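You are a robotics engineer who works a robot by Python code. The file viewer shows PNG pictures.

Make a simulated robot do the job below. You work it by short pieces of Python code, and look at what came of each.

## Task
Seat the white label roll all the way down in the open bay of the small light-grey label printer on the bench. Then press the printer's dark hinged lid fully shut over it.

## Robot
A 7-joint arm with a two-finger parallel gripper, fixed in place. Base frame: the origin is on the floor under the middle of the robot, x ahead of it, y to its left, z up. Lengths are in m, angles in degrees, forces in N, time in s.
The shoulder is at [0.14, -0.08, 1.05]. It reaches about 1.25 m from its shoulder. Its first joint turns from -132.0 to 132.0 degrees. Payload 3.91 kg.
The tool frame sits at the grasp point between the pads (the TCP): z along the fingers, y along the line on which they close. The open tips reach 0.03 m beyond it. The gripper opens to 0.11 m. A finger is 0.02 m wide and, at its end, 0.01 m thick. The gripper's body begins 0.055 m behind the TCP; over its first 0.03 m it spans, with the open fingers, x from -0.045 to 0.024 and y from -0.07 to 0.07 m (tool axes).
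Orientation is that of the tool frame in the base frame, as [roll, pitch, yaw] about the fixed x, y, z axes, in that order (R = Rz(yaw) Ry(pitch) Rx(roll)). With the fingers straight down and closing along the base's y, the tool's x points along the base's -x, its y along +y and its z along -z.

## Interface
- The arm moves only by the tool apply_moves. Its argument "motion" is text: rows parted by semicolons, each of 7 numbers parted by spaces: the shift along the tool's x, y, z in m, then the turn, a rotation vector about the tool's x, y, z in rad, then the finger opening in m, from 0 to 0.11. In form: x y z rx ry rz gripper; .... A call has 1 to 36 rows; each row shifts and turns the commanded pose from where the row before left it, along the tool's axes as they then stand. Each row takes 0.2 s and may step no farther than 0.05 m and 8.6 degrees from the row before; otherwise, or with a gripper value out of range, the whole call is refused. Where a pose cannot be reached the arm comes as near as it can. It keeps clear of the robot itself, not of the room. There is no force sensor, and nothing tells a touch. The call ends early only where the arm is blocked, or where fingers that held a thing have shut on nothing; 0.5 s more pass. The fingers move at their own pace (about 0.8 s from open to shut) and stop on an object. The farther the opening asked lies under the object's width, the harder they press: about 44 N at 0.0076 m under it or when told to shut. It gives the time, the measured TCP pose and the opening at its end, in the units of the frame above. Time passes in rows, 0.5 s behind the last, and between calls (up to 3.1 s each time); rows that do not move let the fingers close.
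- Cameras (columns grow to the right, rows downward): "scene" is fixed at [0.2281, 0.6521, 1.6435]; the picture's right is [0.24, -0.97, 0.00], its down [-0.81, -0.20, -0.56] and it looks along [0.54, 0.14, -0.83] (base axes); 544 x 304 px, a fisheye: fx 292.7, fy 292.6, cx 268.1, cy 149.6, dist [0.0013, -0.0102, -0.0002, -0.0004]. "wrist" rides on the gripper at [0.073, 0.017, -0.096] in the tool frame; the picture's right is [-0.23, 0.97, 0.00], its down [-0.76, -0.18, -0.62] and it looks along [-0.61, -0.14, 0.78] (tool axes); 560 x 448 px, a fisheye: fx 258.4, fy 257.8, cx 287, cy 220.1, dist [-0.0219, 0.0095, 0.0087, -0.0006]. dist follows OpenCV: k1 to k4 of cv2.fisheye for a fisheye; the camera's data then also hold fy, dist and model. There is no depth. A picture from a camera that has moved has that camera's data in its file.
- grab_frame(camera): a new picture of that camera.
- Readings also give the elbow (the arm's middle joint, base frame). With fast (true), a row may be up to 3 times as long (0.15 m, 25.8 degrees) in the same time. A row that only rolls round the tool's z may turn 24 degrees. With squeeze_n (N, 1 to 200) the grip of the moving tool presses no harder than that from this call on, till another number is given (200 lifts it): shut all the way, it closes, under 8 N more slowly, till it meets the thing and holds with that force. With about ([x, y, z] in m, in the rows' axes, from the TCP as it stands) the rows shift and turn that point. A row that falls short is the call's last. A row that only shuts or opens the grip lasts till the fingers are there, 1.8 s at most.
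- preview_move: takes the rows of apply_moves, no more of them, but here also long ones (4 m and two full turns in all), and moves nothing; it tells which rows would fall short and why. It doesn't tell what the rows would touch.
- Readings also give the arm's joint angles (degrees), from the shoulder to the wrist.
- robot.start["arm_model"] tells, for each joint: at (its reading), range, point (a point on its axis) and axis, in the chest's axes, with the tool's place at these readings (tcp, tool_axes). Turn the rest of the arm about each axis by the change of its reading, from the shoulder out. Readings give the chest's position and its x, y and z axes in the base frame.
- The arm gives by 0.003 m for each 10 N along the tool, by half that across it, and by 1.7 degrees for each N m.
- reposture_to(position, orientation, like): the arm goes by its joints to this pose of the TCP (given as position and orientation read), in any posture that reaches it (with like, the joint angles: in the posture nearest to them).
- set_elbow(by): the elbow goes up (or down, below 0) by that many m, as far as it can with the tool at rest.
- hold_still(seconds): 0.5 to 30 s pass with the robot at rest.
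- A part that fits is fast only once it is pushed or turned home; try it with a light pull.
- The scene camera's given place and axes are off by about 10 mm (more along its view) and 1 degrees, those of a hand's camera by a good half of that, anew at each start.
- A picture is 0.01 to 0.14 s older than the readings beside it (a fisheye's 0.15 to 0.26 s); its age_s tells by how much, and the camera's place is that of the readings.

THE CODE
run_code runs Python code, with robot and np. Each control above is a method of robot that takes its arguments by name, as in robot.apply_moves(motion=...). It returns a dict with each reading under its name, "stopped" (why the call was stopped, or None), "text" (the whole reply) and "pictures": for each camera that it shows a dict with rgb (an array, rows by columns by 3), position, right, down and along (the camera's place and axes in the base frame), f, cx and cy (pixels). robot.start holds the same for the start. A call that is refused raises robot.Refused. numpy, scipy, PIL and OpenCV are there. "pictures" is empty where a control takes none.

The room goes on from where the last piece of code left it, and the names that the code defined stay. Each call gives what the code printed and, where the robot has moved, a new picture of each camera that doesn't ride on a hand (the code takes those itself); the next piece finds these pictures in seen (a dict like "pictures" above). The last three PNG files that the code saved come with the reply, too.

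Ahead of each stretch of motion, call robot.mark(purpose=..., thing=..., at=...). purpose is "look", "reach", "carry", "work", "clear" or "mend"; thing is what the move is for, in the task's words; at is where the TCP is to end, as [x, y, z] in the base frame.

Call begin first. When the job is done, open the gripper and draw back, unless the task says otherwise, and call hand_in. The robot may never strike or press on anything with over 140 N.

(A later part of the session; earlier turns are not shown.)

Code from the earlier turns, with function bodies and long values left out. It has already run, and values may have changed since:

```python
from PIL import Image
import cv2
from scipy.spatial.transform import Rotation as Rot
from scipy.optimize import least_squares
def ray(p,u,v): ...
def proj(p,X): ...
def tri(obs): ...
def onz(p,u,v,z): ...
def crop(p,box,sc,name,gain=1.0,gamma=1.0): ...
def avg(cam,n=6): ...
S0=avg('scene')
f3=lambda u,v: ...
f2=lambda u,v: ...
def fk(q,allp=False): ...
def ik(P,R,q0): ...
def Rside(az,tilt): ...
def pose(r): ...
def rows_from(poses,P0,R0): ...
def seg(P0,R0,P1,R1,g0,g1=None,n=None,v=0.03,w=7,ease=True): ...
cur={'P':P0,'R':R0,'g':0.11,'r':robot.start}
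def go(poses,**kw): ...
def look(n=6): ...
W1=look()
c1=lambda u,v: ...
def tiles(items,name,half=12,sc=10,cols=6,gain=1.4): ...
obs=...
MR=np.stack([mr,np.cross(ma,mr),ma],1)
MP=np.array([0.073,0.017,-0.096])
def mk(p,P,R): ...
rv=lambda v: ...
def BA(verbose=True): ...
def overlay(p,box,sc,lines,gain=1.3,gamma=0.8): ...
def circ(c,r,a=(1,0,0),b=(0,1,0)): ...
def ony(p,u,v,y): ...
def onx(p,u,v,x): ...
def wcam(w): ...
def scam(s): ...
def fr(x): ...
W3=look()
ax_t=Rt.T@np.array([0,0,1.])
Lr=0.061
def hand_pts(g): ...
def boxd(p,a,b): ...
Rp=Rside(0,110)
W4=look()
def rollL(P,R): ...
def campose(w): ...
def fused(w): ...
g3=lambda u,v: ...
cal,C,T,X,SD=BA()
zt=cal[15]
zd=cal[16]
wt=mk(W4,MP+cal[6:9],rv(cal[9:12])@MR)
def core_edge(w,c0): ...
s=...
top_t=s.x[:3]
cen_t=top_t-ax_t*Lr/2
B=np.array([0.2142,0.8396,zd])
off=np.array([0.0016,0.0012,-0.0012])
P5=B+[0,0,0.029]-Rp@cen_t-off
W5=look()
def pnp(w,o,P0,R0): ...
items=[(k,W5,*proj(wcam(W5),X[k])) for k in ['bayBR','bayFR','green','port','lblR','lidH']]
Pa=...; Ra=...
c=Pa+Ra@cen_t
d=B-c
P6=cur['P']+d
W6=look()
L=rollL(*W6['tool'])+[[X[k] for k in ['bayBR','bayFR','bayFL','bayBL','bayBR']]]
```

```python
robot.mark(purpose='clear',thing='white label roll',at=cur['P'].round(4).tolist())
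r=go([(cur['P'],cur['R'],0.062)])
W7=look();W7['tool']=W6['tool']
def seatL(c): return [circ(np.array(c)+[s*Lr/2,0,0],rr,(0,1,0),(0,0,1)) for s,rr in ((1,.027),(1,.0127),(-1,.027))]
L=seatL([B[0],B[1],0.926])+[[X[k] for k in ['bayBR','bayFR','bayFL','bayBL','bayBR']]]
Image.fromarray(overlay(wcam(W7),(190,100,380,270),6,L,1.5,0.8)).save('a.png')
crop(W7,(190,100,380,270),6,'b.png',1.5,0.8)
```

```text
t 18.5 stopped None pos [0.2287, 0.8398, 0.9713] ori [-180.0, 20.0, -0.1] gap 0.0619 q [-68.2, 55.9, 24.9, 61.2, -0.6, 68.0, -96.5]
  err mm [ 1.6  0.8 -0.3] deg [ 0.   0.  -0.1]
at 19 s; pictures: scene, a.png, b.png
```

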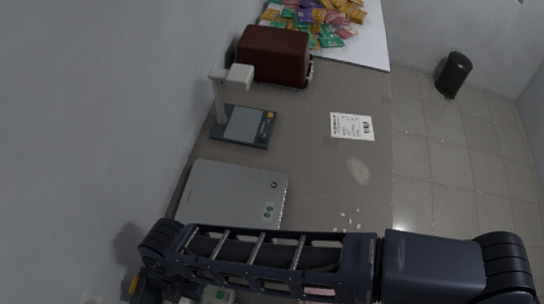

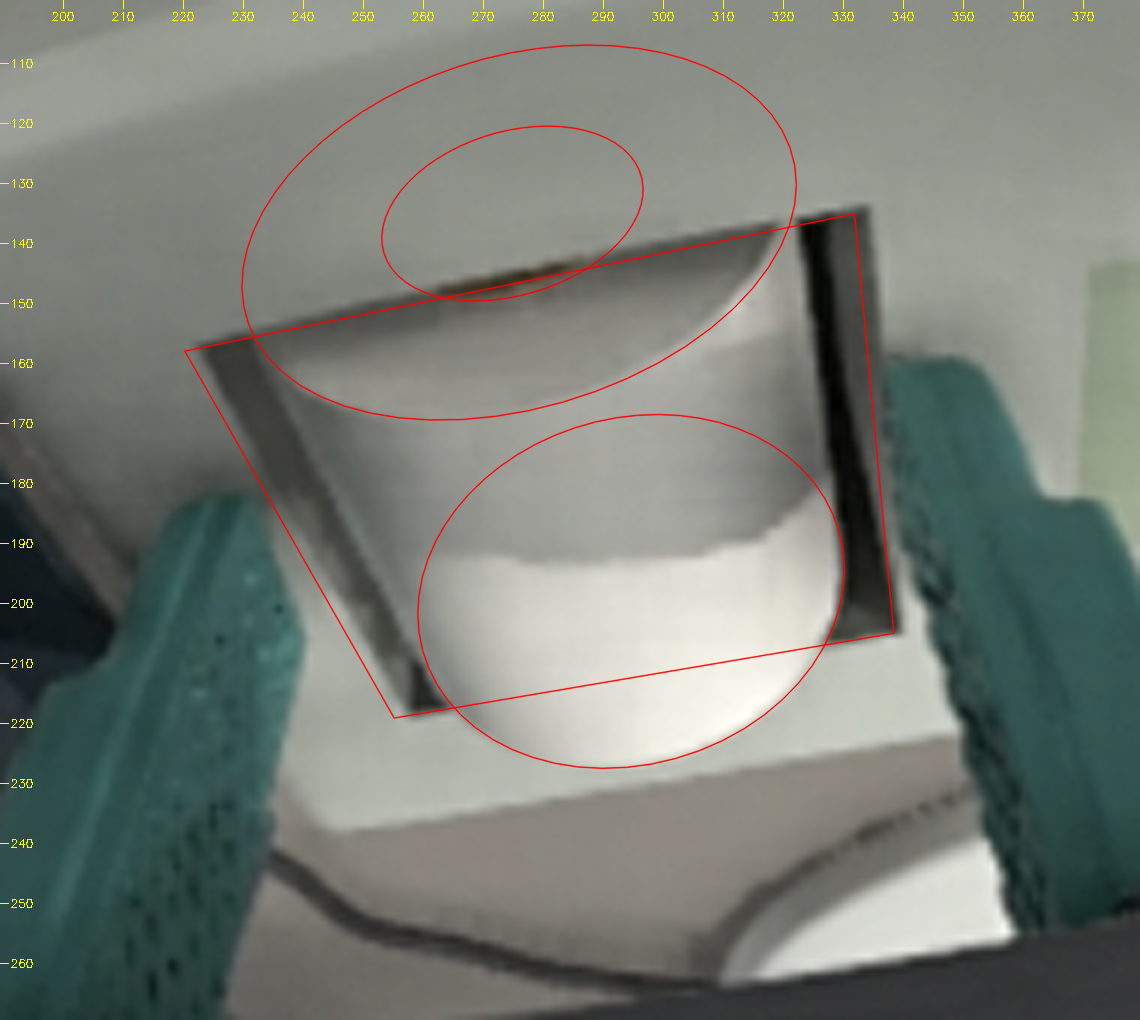

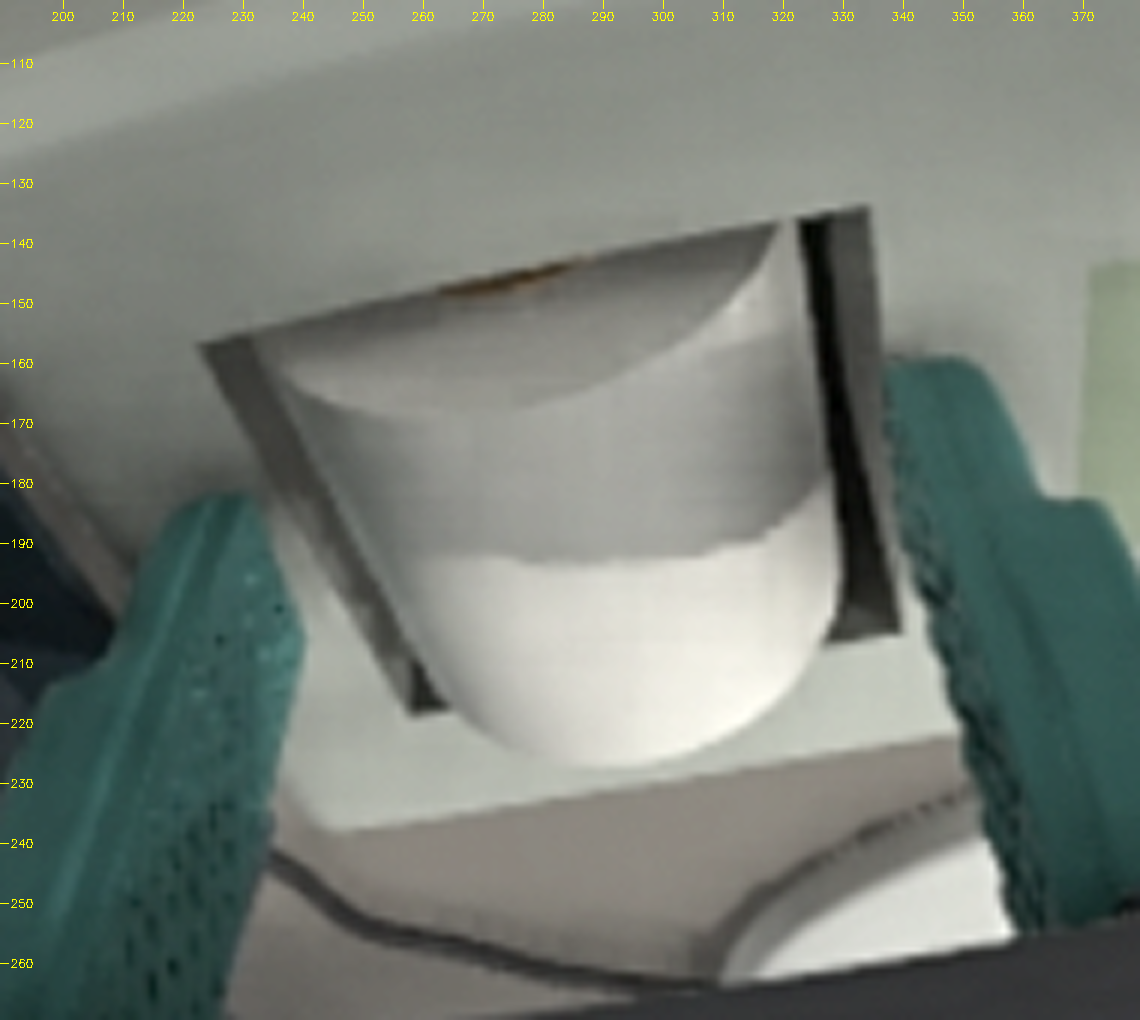

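```python
print('wall',[onz(C['W4'],*uv,zt).round(3) for uv in [(60,47),(100,107),(138,150)]])
print('socket S',[ony(C['S0'],*uv,0.985).round(3) for uv in [(83,292),(103,297),(91,302)]])
print('plug W1',[[ony(C['W1'],*uv,y).round(3) for uv in [(260,2),(272,2),(268,10),(274,23)]] for y in (0.985,0.96)])
print('cable',tri([(C['W1'],274,23),(C['W2'],245.7,31.5)]))
crop(W1,(235,0,335,70),10,'a.png',1.4,0.8)
crop(W4,(0,130,260,448),3,'b.png',2.0,0.8)
crop(S0,(60,255,170,304),10,'c.png',1.5,0.8)
```

```text
wall [array([0.354, 0.988, 0.888]), array([0.28 , 0.991, 0.888]), array([0.211, 0.986, 0.888])]
socket S [array([0.158, 0.985, 1.134]), array([0.159, 0.985, 1.053]), array([0.142, 0.985, 1.094])]
plug W1 [[array([0.088, 0.985, 1.069]), array([0.127, 0.985, 1.068]), array([0.107, 0.985, 1.044]), array([0.115, 0.985, 1.003])], [array([0.112, 0.96 , 1.078]), array([0.149, 0.96 , 1.077]), array([0.13 , 0.96 , 1.054]), array([0.138, 0.96 , 1.015])]]
cable (array([-0.20288653,  1.30230222,  0.81851643]), [array([-3.8,  6. ]), array([ 3.8, -6.4])])
at 19 s; pictures: a.png, b.png, c.png
```

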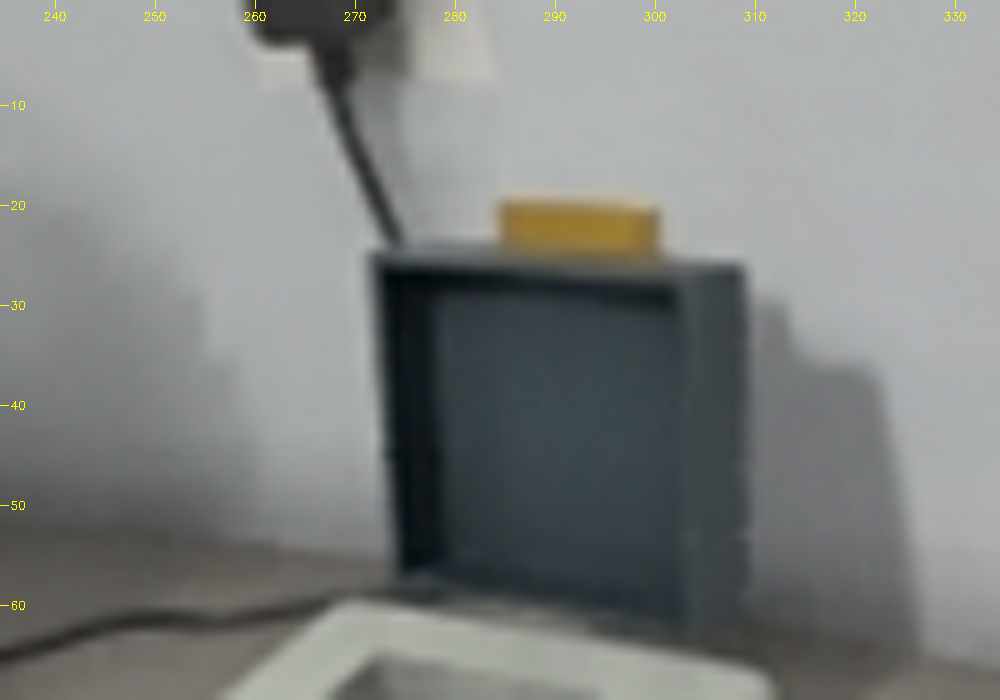

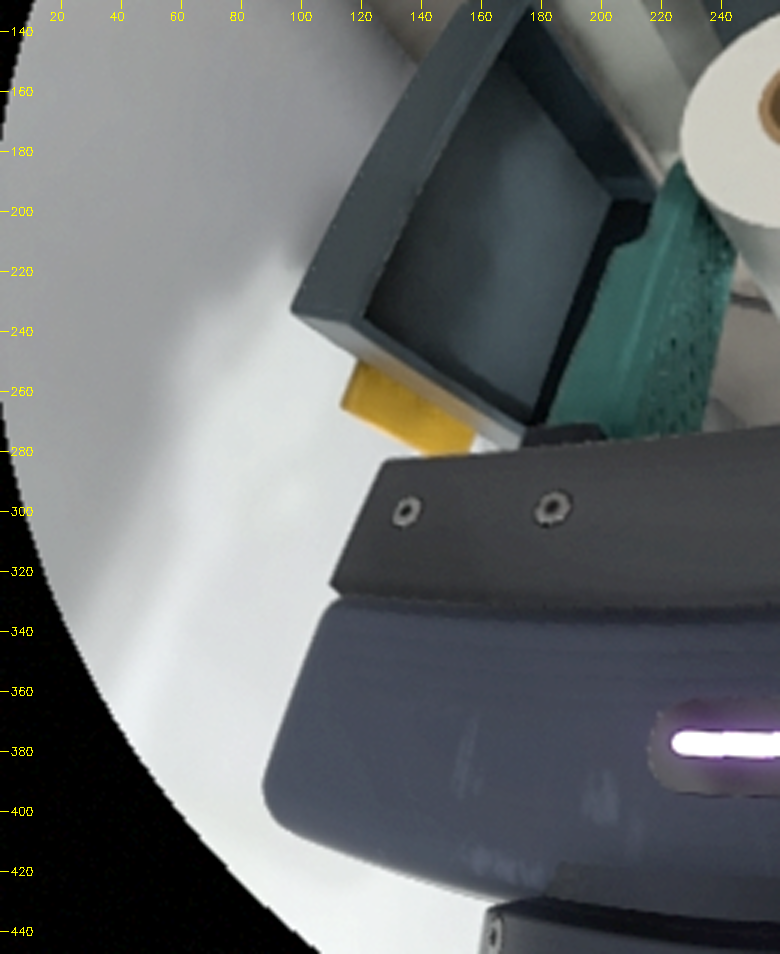

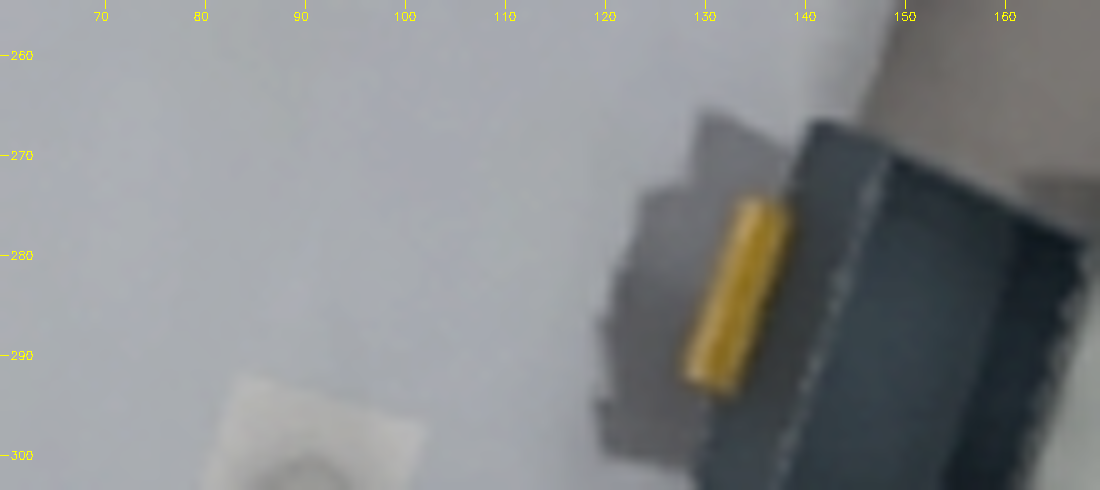

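```python
from scipy.interpolate import CubicSpline
H=np.array([0.2142,0.890,0.939]);gp=0.062
er=lambda t:np.array([0,-np.cos(np.radians(t)),np.sin(np.radians(t))]);en=lambda t:np.array([0,np.sin(np.radians(t)),np.cos(np.radians(t))])
Rv=Rside(0,90);Rl=lambda a:rv([np.radians(a),0,0])@Rv
tip_t=np.array([0,-gp/2,0.0296]);print(Rl(8),Rv@tip_t)
off=np.array([0.0018,0.0008,-0.0005])
fing=np.array([[x,s*(gp/2+t),z] for x in(-.01,0,.01) for s in(-1,1) for z in np.linspace(-.055,.03,35) for t in (0,.005,.01 if z>.003 else .015)])
allp=np.vstack([fing,[[x,y,z] for x in np.linspace(-.045,.025,15) for y in np.linspace(-.055,.055,12) for z in(-.055,-.07,-.085,-.1)]])
def lidclear(P,R,t):
    p=allp@R.T+P+off-H;q=np.stack([p[:,0],p@er(t),p@en(t)],1)
    return min(boxd(q,(-.043,.006,0),(.043,.094,.022)),boxd(q,(-.022,.094,.012),(.022,.107,.0225))),0.987-(p[:,1]+H[1]).max()
t0=cur['P']+off+cur['R']@tip_t;print(t0)
way=np.array([t0,[0.217,0.873,0.99],[0.216,0.888,1.037],[0.215,0.918,1.056],[0.215,0.945,1.049],[0.215,0.949,1.022]])
cs=CubicSpline([0,2.6,5,7,9,11],way,bc_type='natural')
rvv=Rot.from_matrix(cur['R'].T@Rl(8)).as_rotvec();hook=[]
for i in np.arange(0.5,11.1,0.5):
    s=min(1,i/9);s=3*s*s-2*s**3;R=cur['R']@rv(rvv*s);P=cs(i)-R@tip_t-off
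    print(i,cs(i).round(3),np.round(lidclear(P,R,105),4))
    if i%1==0: hook.append((P,R,gp))
print(robot.preview_move(motion=rows_from(hook,cur['P'],cur['R']))['text'])
q,e=ik(*hook[-1][:2],cur['r']['joint angles']);print(q,np.round(fk(q,True)[2],3))
```

```text
[[ 1.00000000e+00  0.00000000e+00  6.12323400e-17]
 [-8.52189463e-18 -9.90268069e-01  1.39173101e-01]
 [ 6.06364310e-17 -1.39173101e-01 -9.90268069e-01]] [ 1.81247726e-18  3.10000000e-02 -2.96000000e-02]
[0.21873031 0.87079234 0.94330171]
0.5 [0.218 0.871 0.952] [0.0112 0.0923]
1.0 [0.218 0.871 0.96 ] [0.0133 0.0924]
1.5 [0.218 0.871 0.969] [0.0154 0.0926]
2.0 [0.217 0.872 0.978] [0.0172 0.0926]
2.5 [0.217 0.873 0.988] [0.0189 0.0924]
3.0 [0.217 0.874 0.998] [0.0202 0.0918]
3.5 [0.217 0.876 1.009] [0.021  0.0906]
4.0 [0.216 0.879 1.019] [0.021  0.0887]
4.5 [0.216 0.883 1.028] [0.0199 0.0859]
5.0 [0.216 0.888 1.037] [0.0174 0.0818]
5.5 [0.216 0.894 1.044] [0.0169 0.0765]
6.0 [0.215 0.902 1.05 ] [0.0198 0.07  ]
6.5 [0.215 0.91  1.054] [0.0174 0.0629]
7.0 [0.215 0.918 1.056] [0.0172 0.0554]
7.5 [0.215 0.926 1.057] [0.017  0.0479]
8.0 [0.215 0.934 1.056] [0.0165 0.0408]
8.5 [0.215 0.94  1.053] [0.0158 0.0347]
9.0 [0.215 0.945 1.049] [0.0133 0.03  ]
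9.5 [0.215 0.948 1.044] [0.0108 0.0271]
10.0 [0.215 0.949 1.037] [0.0097 0.0259]
10.5 [0.215 0.949 1.03 ] [0.0089 0.0257]
11.0 [0.215 0.949 1.022] [0.0075 0.026 ]
every row is in reach
[-79.77304339  56.23296063  15.13317669  47.30345683 -12.99527193
  69.71353093 -88.86349675] [[ 0.14  -0.08   0.88 ]
 [ 0.14  -0.08   1.049]
 [ 0.164  0.052  1.14 ]
 [ 0.213  0.388  1.314]
 [ 0.22   0.553  1.323]
 [ 0.213  0.885  1.251]
 [ 0.213  0.895  1.181]]
at 19 s; pictures: scene
```

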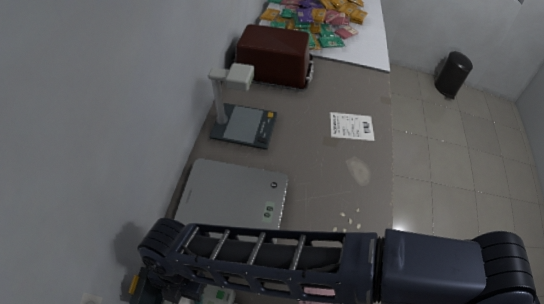

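```python
robot.mark(purpose='reach',thing="printer's dark hinged lid",at=hook[-1][0].round(4).tolist())
r=go(hook);print(r['elbow'])
W8=look();fused(W8);W8['tool']=(cur['P']+off,cur['R'])
def lidL(t):
    f=lambda x,r_,n:H+[x,0,0]+er(t)*r_+en(t)*n
    out=[]
    for x in (-.043,.043):
        c=[f(x,.006,0),f(x,.094,0),f(x,.094,.022),f(x,.006,.022),f(x,.006,0)]
        out.append(np.vstack([np.linspace(c[i],c[i+1],10) for i in range(4)]))
    return out
bayL=[[X[k] for k in ['bayBR','bayFR','bayFL','bayBL','bayBR']]]
Image.fromarray(overlay(wcam(W8),(80,0,480,300),3,lidL(105)+bayL+seatL([B[0],B[1],0.926]),1.5,0.8)).save('a.png')
```

```text
t 21.2 stopped None pos [0.2144, 0.9154, 1.0482] ori [-172.0, 0.3, 0.0] gap 0.0619 q [-79.1, 56.7, 16.8, 46.7, -14.2, 70.2, -88.5]
  err mm [1.2 2.  0.7] deg [-0.   0.3  0. ]
[0.2209, 0.3892, 1.3125]
dev mm: read [1.2 2.  0.7] cam [3.2 1.5 0.8] fk [ 1.1  1.4 -0.3]
at 21 s; pictures: scene, a.png
```

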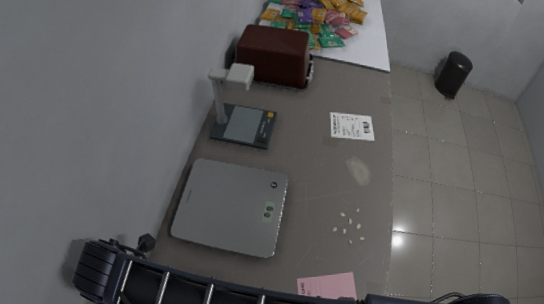

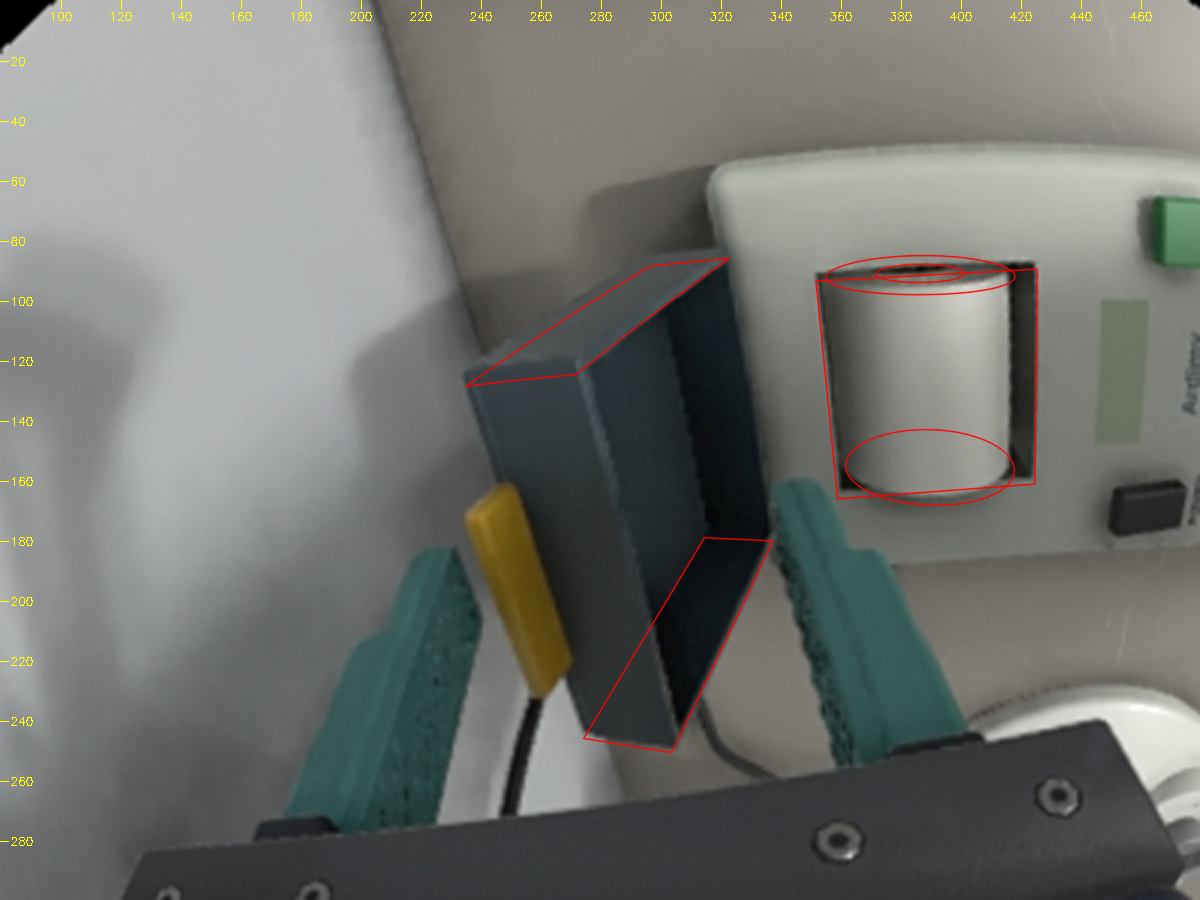

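```python
arc=[]
for t in (104,97,88,78,68,58,48,38,28,19,11,5,0):
    a=8*np.clip((t-10)/60,0,1);rc=0.087-0.004*(105-t)/105
    n=0.0225+max(0,(0.107-rc)*np.tan(np.radians(t-90+a))) if t>80 else 0.0225
    R=Rl(a);arc.append((H+er(t)*rc+en(t)*n-R@tip_t-off,R,gp))
Pshut=arc[-1][0].copy()
arc.append((Pshut-[0,0,0.005],Rv,gp))
print(robot.preview_move(motion=rows_from(arc,cur['P'],cur['R']))['text'])
robot.mark(purpose='work',thing="printer's dark hinged lid",at=arc[-1][0].round(4).tolist())
r=go(arc);print(r['elbow'],'shut TCP',Pshut+off)
W9=look();fused(W9)
Image.fromarray(overlay(wcam(W9),(20,0,420,300),3,lidL(0),1.8,0.8)).save('a.png')
crop(W9,(60,60,320,260),5,'b.png',2.2,0.75)
```

```text
every row is in reach
t 24.3 stopped None pos [0.2144, 0.7766, 0.9941] ori [-179.0, -0.1, -0.1] gap 0.062 q [-75.4, 44.2, 16.0, 77.1, -12.9, 59.4, -86.5]
  err mm [2.  1.4 7.5] deg [ 1.  -0.1 -0.1]
[0.2295, 0.3165, 1.4074] shut TCP [0.2142 0.776  0.9911]
dev mm: read [2.  1.4 7.5] cam [2.4 0.8 8.2] fk [1.8 1.5 7.4]
at 24 s; pictures: scene, a.png, b.png
```

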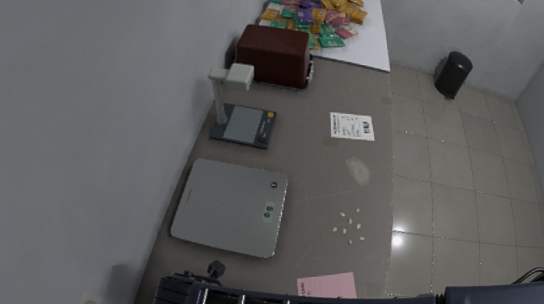

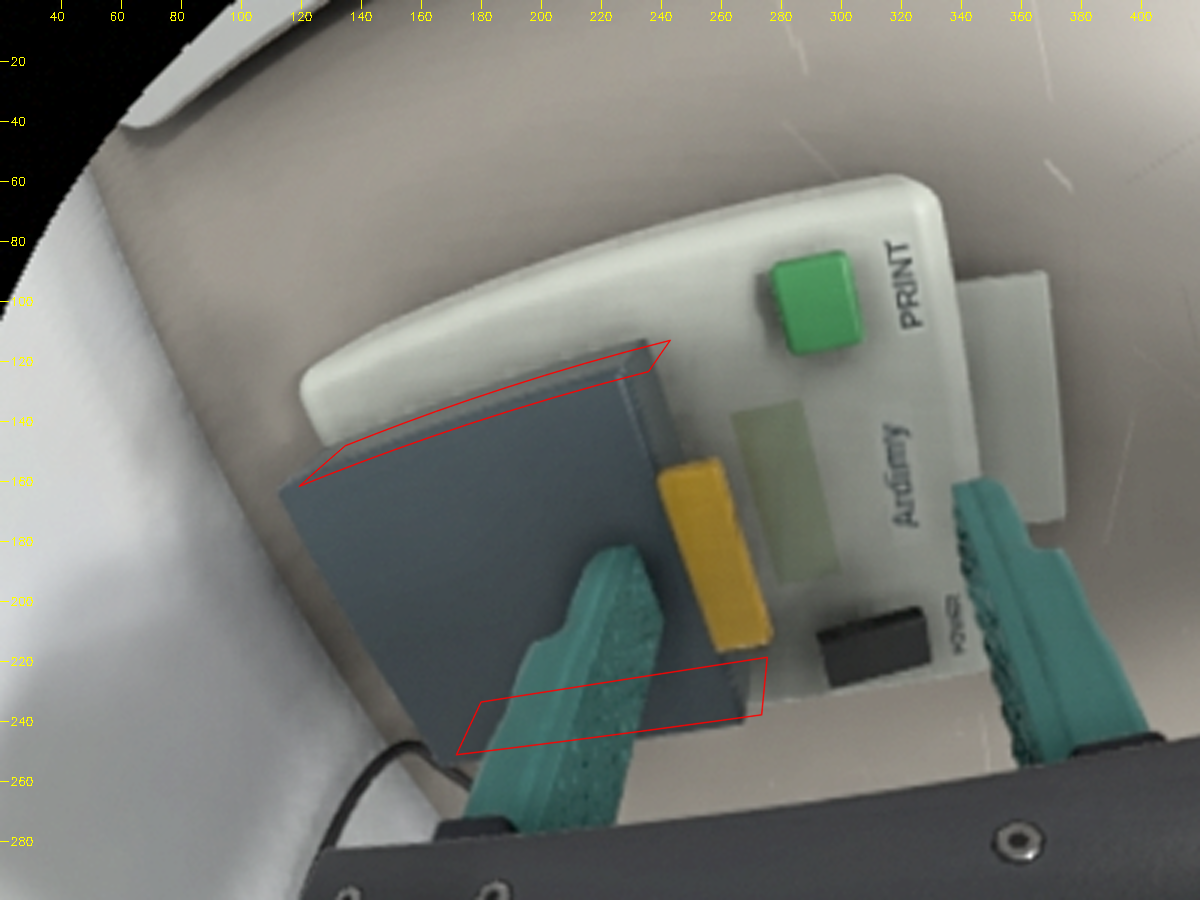

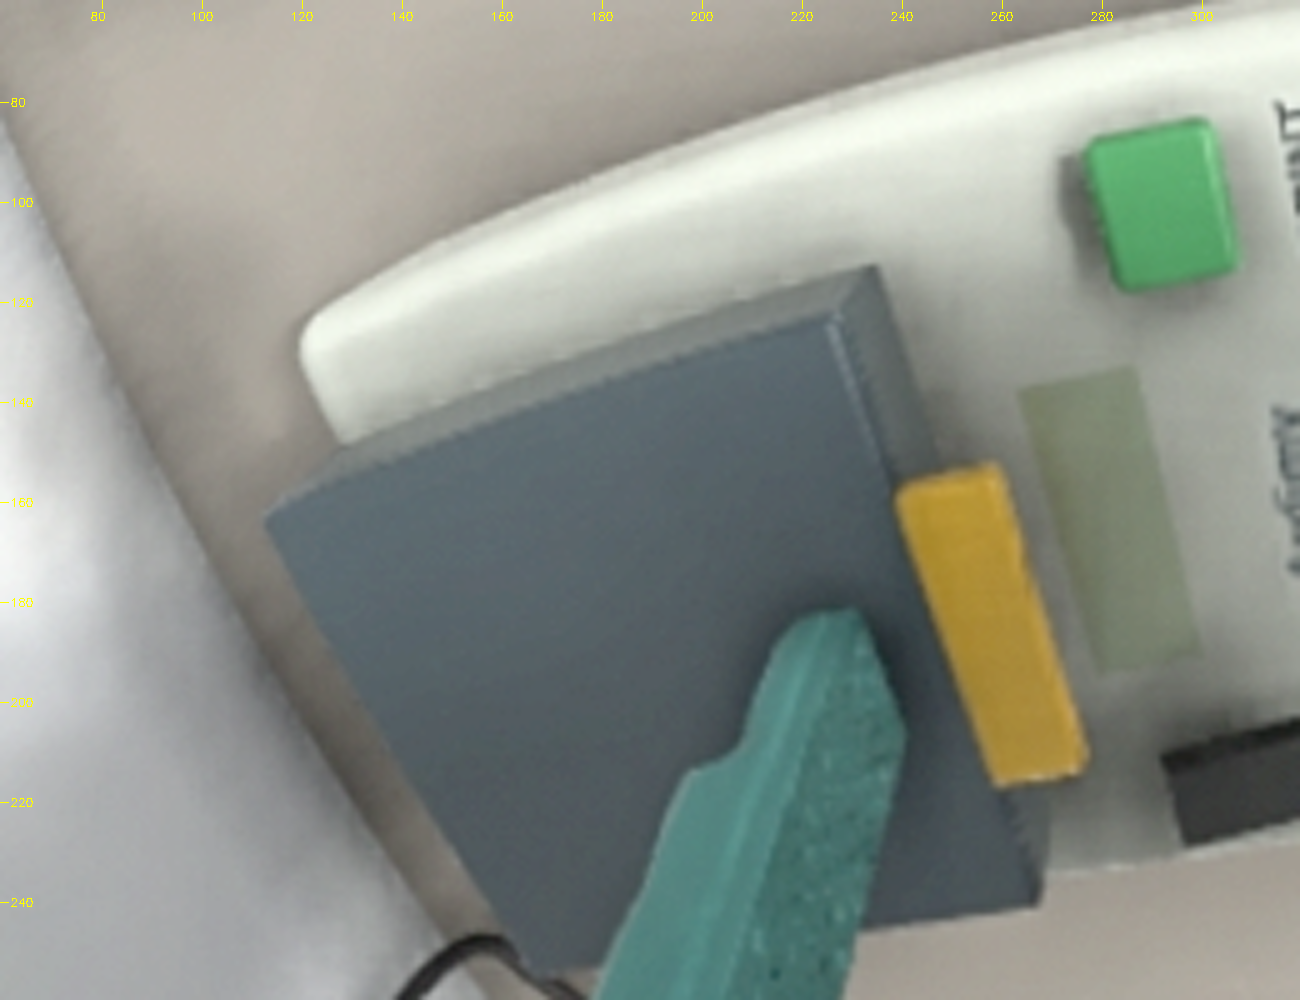

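```python
h8=lambda u,v:(80+(u+.5)/3-.5,(v+.5)/3-.5)
c9={'TFR':(226.0,122.4),'BFR':(235.3,112.3),'TRR':(112,163.3),'TFL':(267.7,240.8),'TRL':(166.5,255.3),'dFR':(287,132.7),'dBR':(263,137.7),'dBL':(279.3,194.5),'dFL':(299.8,190.3),'lblR':(368.3,90),'lblL':(374.7,172.7),'green':(292,101)}
c8={'TFR':h8(464,373),'BFR':h8(578,360),'TFL':h8(587,737),'BFL':h8(676,748),'BRR':h8(724,248),'TRR':h8(645,256),'dFR':h8(1149,298),'dBR':h8(1101,299),'dBL':h8(1095,444),'dFL':h8(1140,442),'bayBR':h8(816,273),'bayFR':h8(1034,261),'bayFL':h8(1031,476),'bayBL':h8(839,490)}
tiles([(k,W9,*uv) for k,uv in c9.items()],'a.png');tiles([(k,W8,*uv) for k,uv in c8.items()],'b.png');print({k:np.round(v,1) for k,v in c8.items()})
```

```text
{'TFR': array([234.3, 124. ]), 'BFR': array([272.3, 119.7]), 'TFL': array([275.3, 245.3]), 'BFL': array([305., 249.]), 'BRR': array([321. ,  82.3]), 'TRR': array([294.7,  85. ]), 'dFR': array([462.7,  99. ]), 'dBR': array([446.7,  99.3]), 'dBL': array([444.7, 147.7]), 'dFL': array([459.7, 147. ]), 'bayBR': array([351.7,  90.7]), 'bayFR': array([424.3,  86.7]), 'bayFL': array([423.3, 158.3]), 'bayBL': array([359.3, 163. ])}
at 24 s; pictures: a.png, b.png
```

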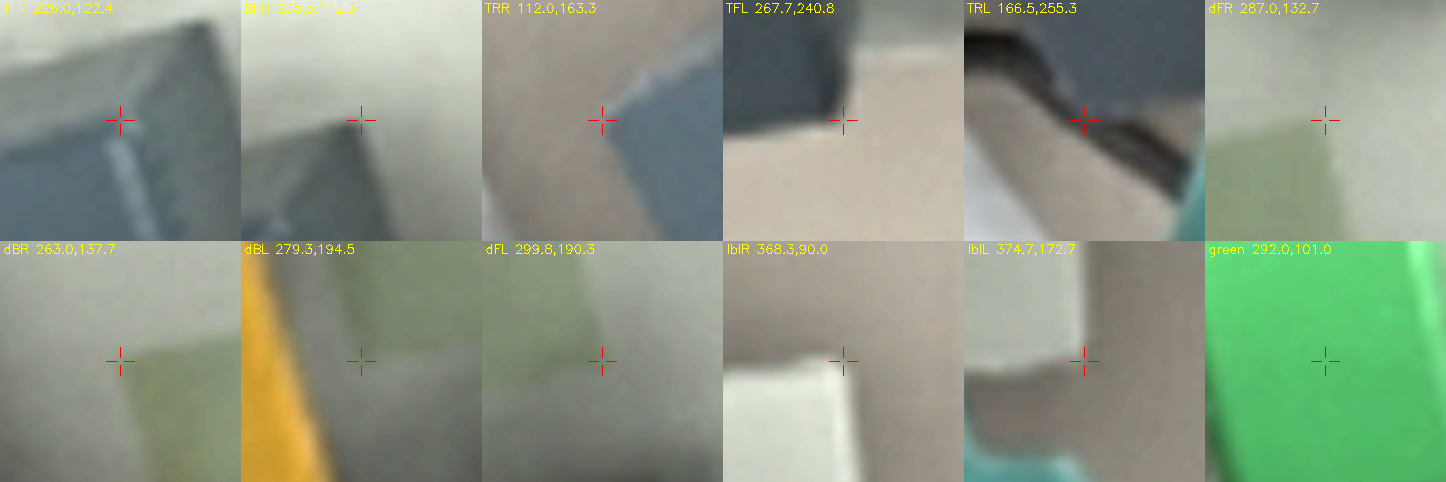

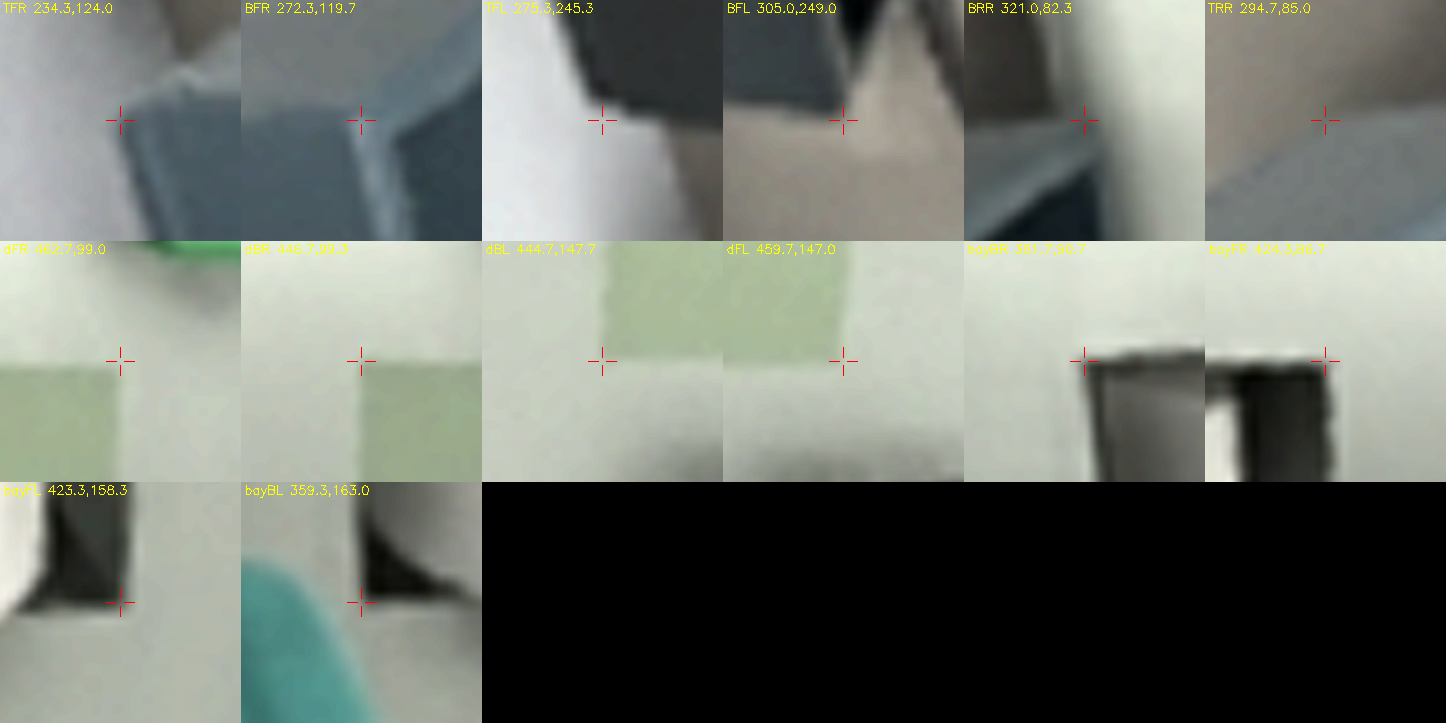

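```python
c9.update(TFR=(225.3,123.9),BFR=(235.1,112.2),TRR=(112.4,163.3),TFL=(266.7,241.1),TRL=(166.0,255.1),dFR=(286.8,132.6),dBL=(279.1,194.2),lblR=(368.5,89.8));c9.pop('green')
c8.update(TFR=(233.9,123.6),BFR=(271.1,119.0),TFL=(274.1,243.6),BFL=(305,248.6),BRR=(322.0,81.8),TRR=(293.5,84.7),dFR=(462.7,99.6),dBL=(444.7,147.3),dFL=(459.2,147.6),bayBR=(351.5,90.7),bayFR=(424.6,87.1),bayFL=(423.9,158.7),bayBL=(359.3,163.2))
Wv={'4':W4,'8':W8,'9':W9};Tv={'4':T['W4'],'8':W8['tool'],'9':W9['tool']}
Cv={'4':{'TFR':(96.0,233.4),'BFR':(115.8,236.8),'BRR':(175.5,125.5),'TRR':(154,130.3),'dFR':(346,106.3),'dBR':(324,109.5),'dBL':(330,153.8),'dFL':(348.3,151.0),'bayBR':(209.8,123.1),'bayFR':(293.4,102.4),'lblR':(411.2,65.6),'lblL':(404.0,130.2)},'8':c8,'9':c9}
fixed=['dFR','dBR','dBL','dFL','bayBR','bayFR','bayFL','bayBL','lblR','lblL']
X.update(dFR=np.array([.2372,.773,.939]),dBR=np.array([.2372,.7889,.939]),dBL=np.array([.1914,.7885,.939]),dFL=np.array([.1914,.7729,.939]))
def lidfit():
    ids=list(Wv);cl=[v for v in ids if v not in '48']
    x0=np.r_[.086,.088,.022,.214,0,.892,.9446,105,.888,.943,np.zeros(len(cl)),np.zeros(6*len(ids)),np.ravel([X[k] for k in fixed])];o=10+len(cl)
    def f(x):
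        Xf=dict(zip(fixed,x[o+6*len(ids):].reshape(-1,3)));r=[]
        for i,v in enumerate(ids):
            d=x[o+6*i:o+6*i+6];w=dict(Wv[v]);w['tool']=(Tv[v][0]+d[:3],rv(d[3:])@Tv[v][1]);c=wcam(w)
            hy,hz,t=x[5:8] if v not in cl else (x[8],x[9],x[10+cl.index(v)])
            for k,uv in Cv[v].items():
                p=Xf[k] if k in Xf else np.array([x[3],hy,hz])+rv([0,0,x[4]])@(np.array([x[0]/2*(1 if k[2]=='R' else -1),0,0])+er(t)*x[1]*(k[1]=='F')+en(t)*x[2]*(k[0]=='T'))
                r+=list((proj(c,p)-uv)/.4)
            r+=list(d[:3]/.001)+list(d[3:]/.003)
        r+=[(Xf[k][2]-zd)/.0004 for k in fixed[:8]]
        return np.array(r)
    s=least_squares(f,x0,x_scale='jac',loss='soft_l1',f_scale=2);sd=np.sqrt(np.diag(np.linalg.inv(s.jac.T@s.jac)))
    print('cost',s.cost,np.abs(s.fun).max())
    for n,a,b in zip(['W','L','H','x','yaw','open y','open z','open ang','shut y','shut z']+['ang'+v for v in cl],s.x,sd): print(n,round(a,4),round(b,4))
lidfit()
```

```text
cost 17.370882681445146 2.319320462580734
W 0.0871 0.0007
L 0.0875 0.0006
H 0.0227 0.0003
x 0.2158 0.0008
yaw 0.0052 0.0029
open y 0.891 0.0007
open z 0.9453 0.0008
open ang 104.4604 0.2471
shut y 0.8881 0.001
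shut z 0.9429 0.0012
ang9 0.0565 0.5037
at 24 s; pictures: none, as the robot has not moved
```

```python
Pb,Rb=pose(cur['r'])
robot.mark(purpose='work',thing="printer's dark hinged lid",at=Pb.round(4).tolist())
r=go([(cur['P']-[0,0,0.0045],Rv,gp)])
WA=look();fused(WA)
Pa,Ra=pose(r);print('tip z before/after',(Pb+Rb@tip_t)[2],(Pa+Ra@tip_t)[2])
def track(w0,w1,pts,guess=None):
    a=cv2.cvtColor(w0['rgb'],cv2.COLOR_RGB2GRAY);b=cv2.cvtColor(w1['rgb'],cv2.COLOR_RGB2GRAY)
    p=np.array(list(pts.values()),np.float32)[:,None]
    q,st,e=cv2.calcOpticalFlowPyrLK(a,b,p,None,winSize=(15,15),maxLevel=1)
    return dict(zip(pts,[tuple(x) for x in q[:,0].astype(float)]))
cA=track(W9,WA,c9);print({k:np.round(np.subtract(cA[k],c9[k]),2) for k in c9})
Wv['A']=WA;Tv['A']=WA['tool'];Cv['A']=cA;lidfit()
crop(WA,(60,60,400,280),4,'b.png',1.8,0.8)
```

```text
t 24.7 stopped None pos [0.2144, 0.7764, 0.9937] ori [-178.3, -0.1, -0.1] gap 0.0616 q [-75.3, 44.0, 16.0, 77.6, -13.0, 58.5, -86.3]
  err mm [ 2.   1.2 11.6] deg [ 1.7 -0.1 -0.1]
dev mm: read [ 2.   1.2 11.6] cam [ 0.9  2.4 11.9] fk [ 2.5  1.2 11. ]
tip z before/after 0.9650455770753995 0.9650327253699162
{'TFR': array([ 0.29, -0.1 ]), 'BFR': array([ 0.66, -0.28]), 'TRR': array([ 0.87, -1.32]), 'TFL': array([0.4 , 0.14]), 'TRL': array([ 0.7 , -1.69]), 'dFR': array([0.94, 0.24]), 'dBR': array([ 0.8 , -0.03]), 'dBL': array([0.01, 0.38]), 'dFL': array([ 2.09, -0.55]), 'lblR': array([1.91, 0.1 ]), 'lblL': array([2.16, 0.53])}
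cost 28.460092936237892 2.7098371657745446
W 0.087 0.0006
L 0.0874 0.0005
H 0.0228 0.0003
x 0.2158 0.0007
yaw 0.0043 0.0024
open y 0.8908 0.0007
open z 0.9454 0.0008
open ang 104.4686 0.238
shut y 0.8879 0.0009
shut z 0.9424 0.0011
ang9 0.2051 0.4032
angA 0.2964 0.3898
at 25 s; pictures: scene, b.png
```

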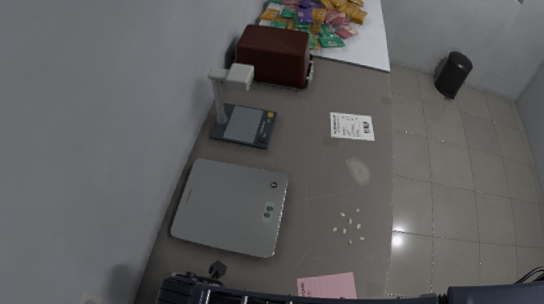

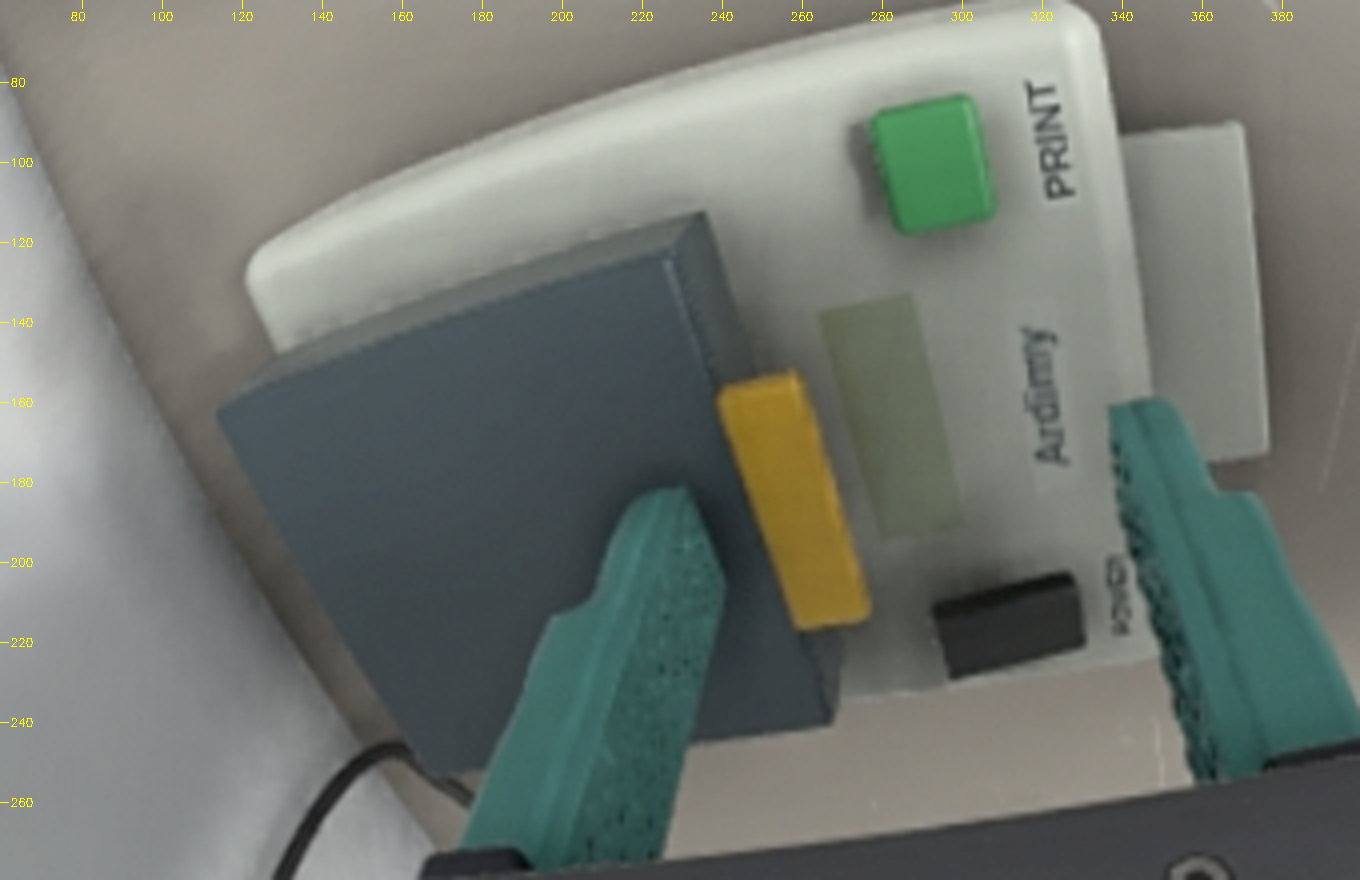

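```python
Pc=cur['P'].copy();Pe=np.array([0.295,0.745,1.085])
cp=[Pc,Pc+[0,0,0.075],Pe];ret=[]
for i,s in enumerate((0.14,0.33,0.53,0.73,0.9,1.0)):
    ret.append(((1-s)**2*cp[0]+2*s*(1-s)*cp[1]+s*s*cp[2],Rv,[gp,gp,0.08,0.098,0.11,0.11][i]))
robot.mark(purpose='clear',thing="printer's dark hinged lid",at=Pe.tolist())
r=go(ret)
WB=look();fused(WB);SB=avg('scene')
def lidL2():
    out=[]
    for x in (.2158-.0435,.2158+.0435):
        c=[[x,.888,.9427],[x,.8005,.9427],[x,.8005,.9654],[x,.888,.9654],[x,.888,.9427]]
        out.append(np.vstack([np.linspace(c[i],c[i+1],10) for i in range(4)]))
    return out
crop(WB,(0,0,560,330),2,'a.png',1.4,0.8)
u,v=proj(wcam(WB),[.215,.83,.95]).astype(int)
bx=(u-75,v-65,u+75,v+65);print(bx)
Image.fromarray(np.hstack([overlay(wcam(WB),bx,5,lidL2(),1.8,0.8),crop(WB,bx,5,'/tmp/x.jpg',1.8,0.8)])).save('b.png')
Image.fromarray(np.vstack([crop(S0,(100,140,400,304),4,'/tmp/x.jpg',1.4,.8),crop(SB,(100,140,400,304),4,'/tmp/x.jpg',1.4,.8)])).save('c.png')
```

```text
t 26.5 stopped None pos [0.2961, 0.7449, 1.0847] ori [-179.8, 0.1, 0.0] gap 0.1099 q [-69.1, 38.4, 16.4, 76.5, -10.9, 66.5, -93.5]
  err mm [ 1.1 -0.1 -0.3] deg [ 0.2  0.1 -0. ]
dev mm: read [ 1.1 -0.1 -0.3] cam [ 2.4 -1.4 -0.5] fk [ 2.4 -0.9 -1. ]
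(np.int64(155), np.int64(144), np.int64(305), np.int64(274))
at 26 s; pictures: scene, a.png, b.png, c.png
```

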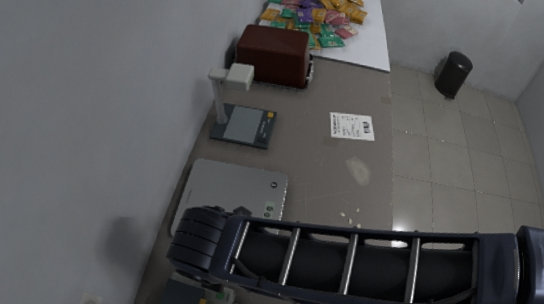

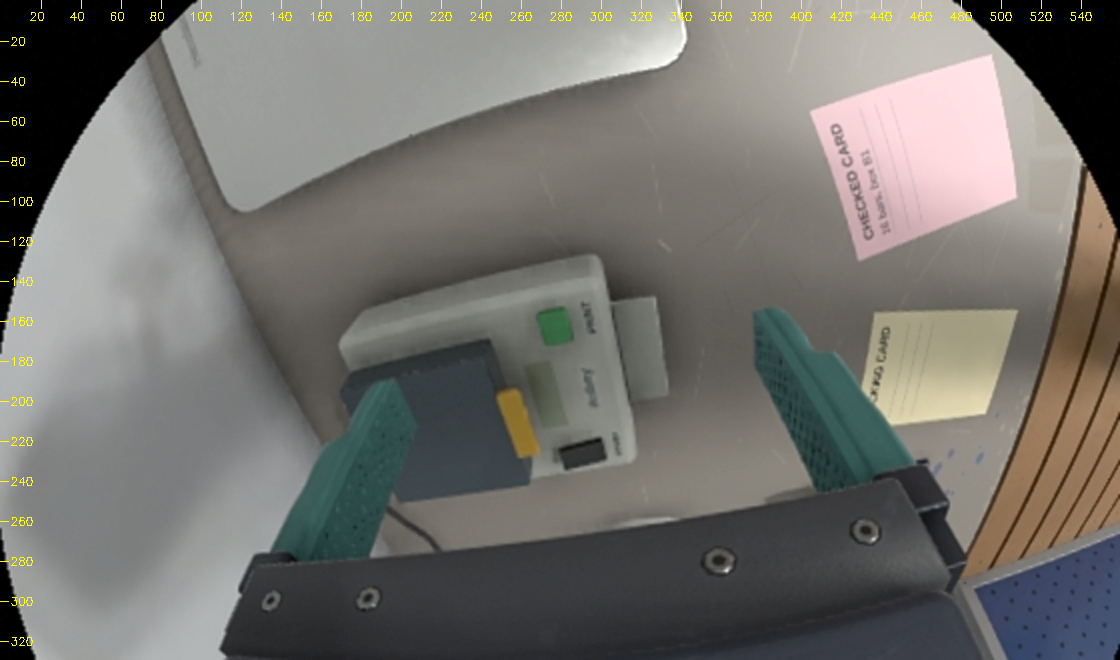

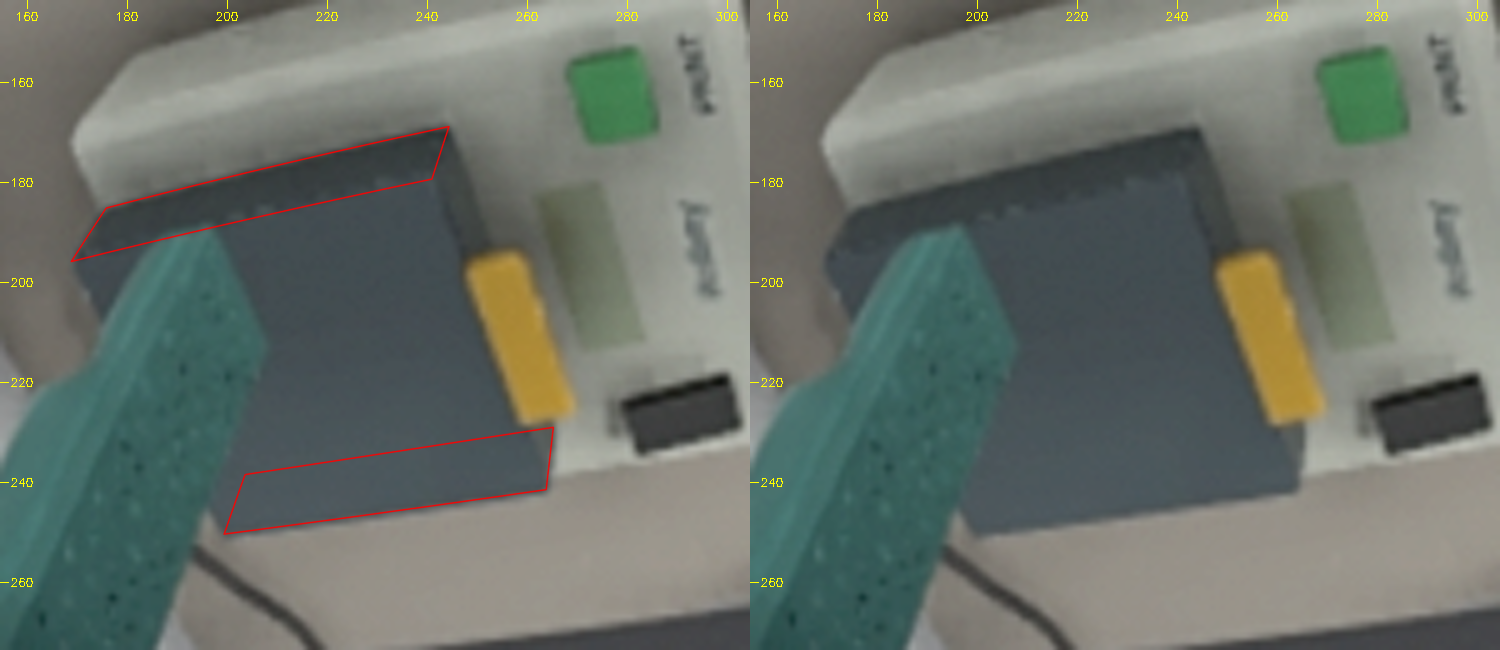

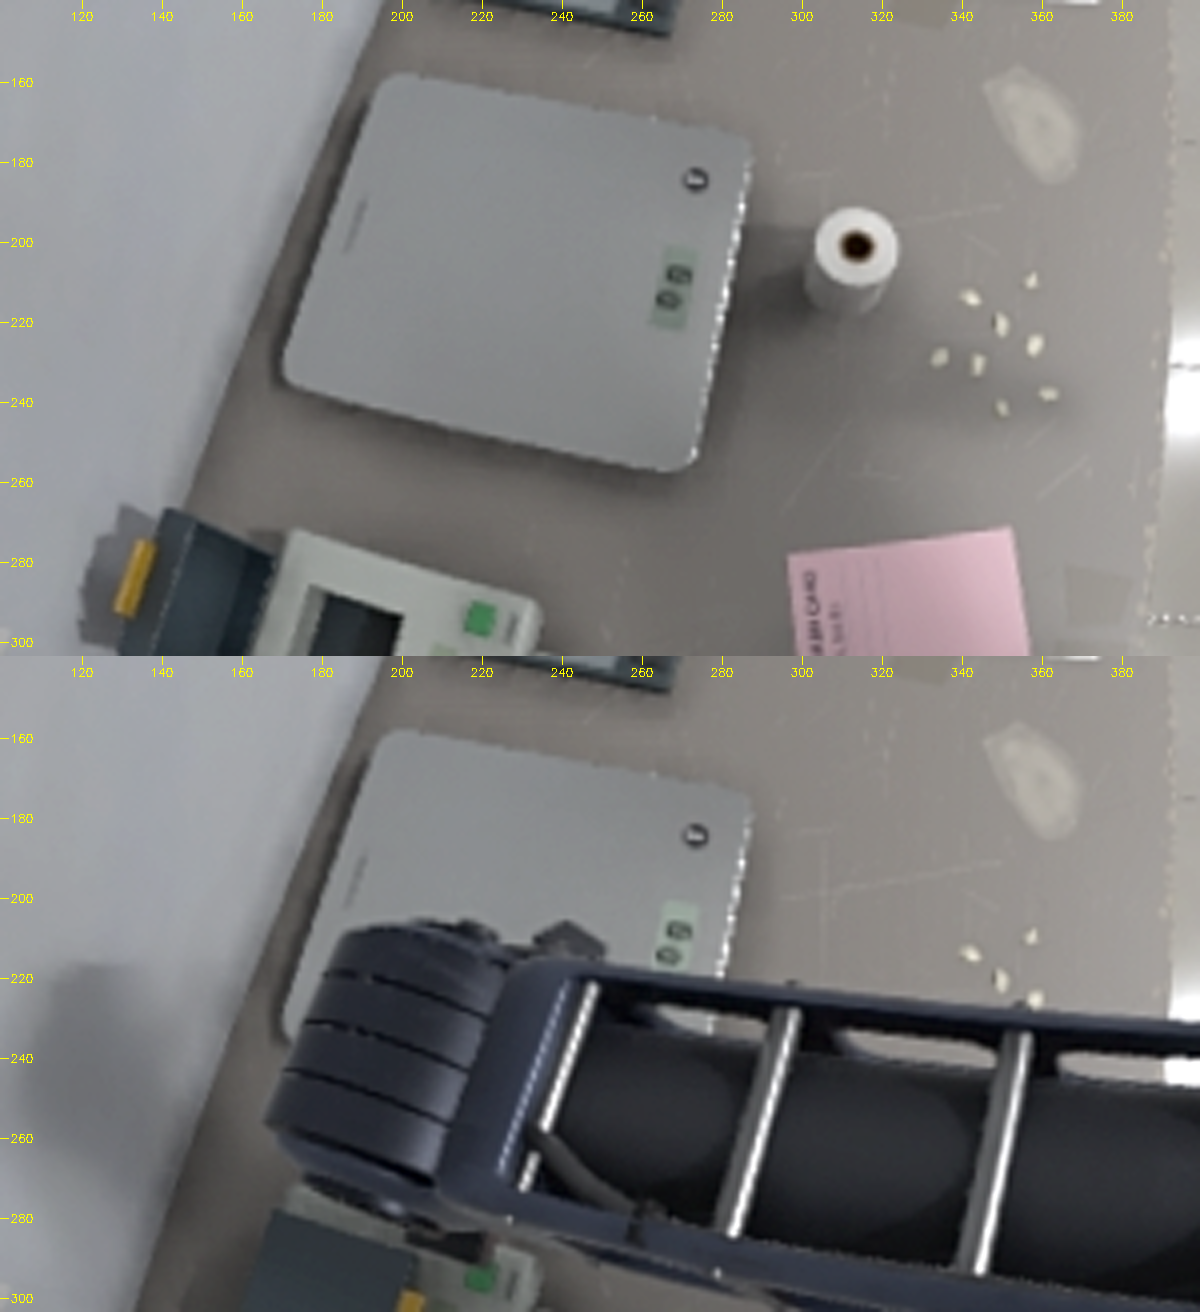

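Request:
hand_in()

```text
Handed in.
```

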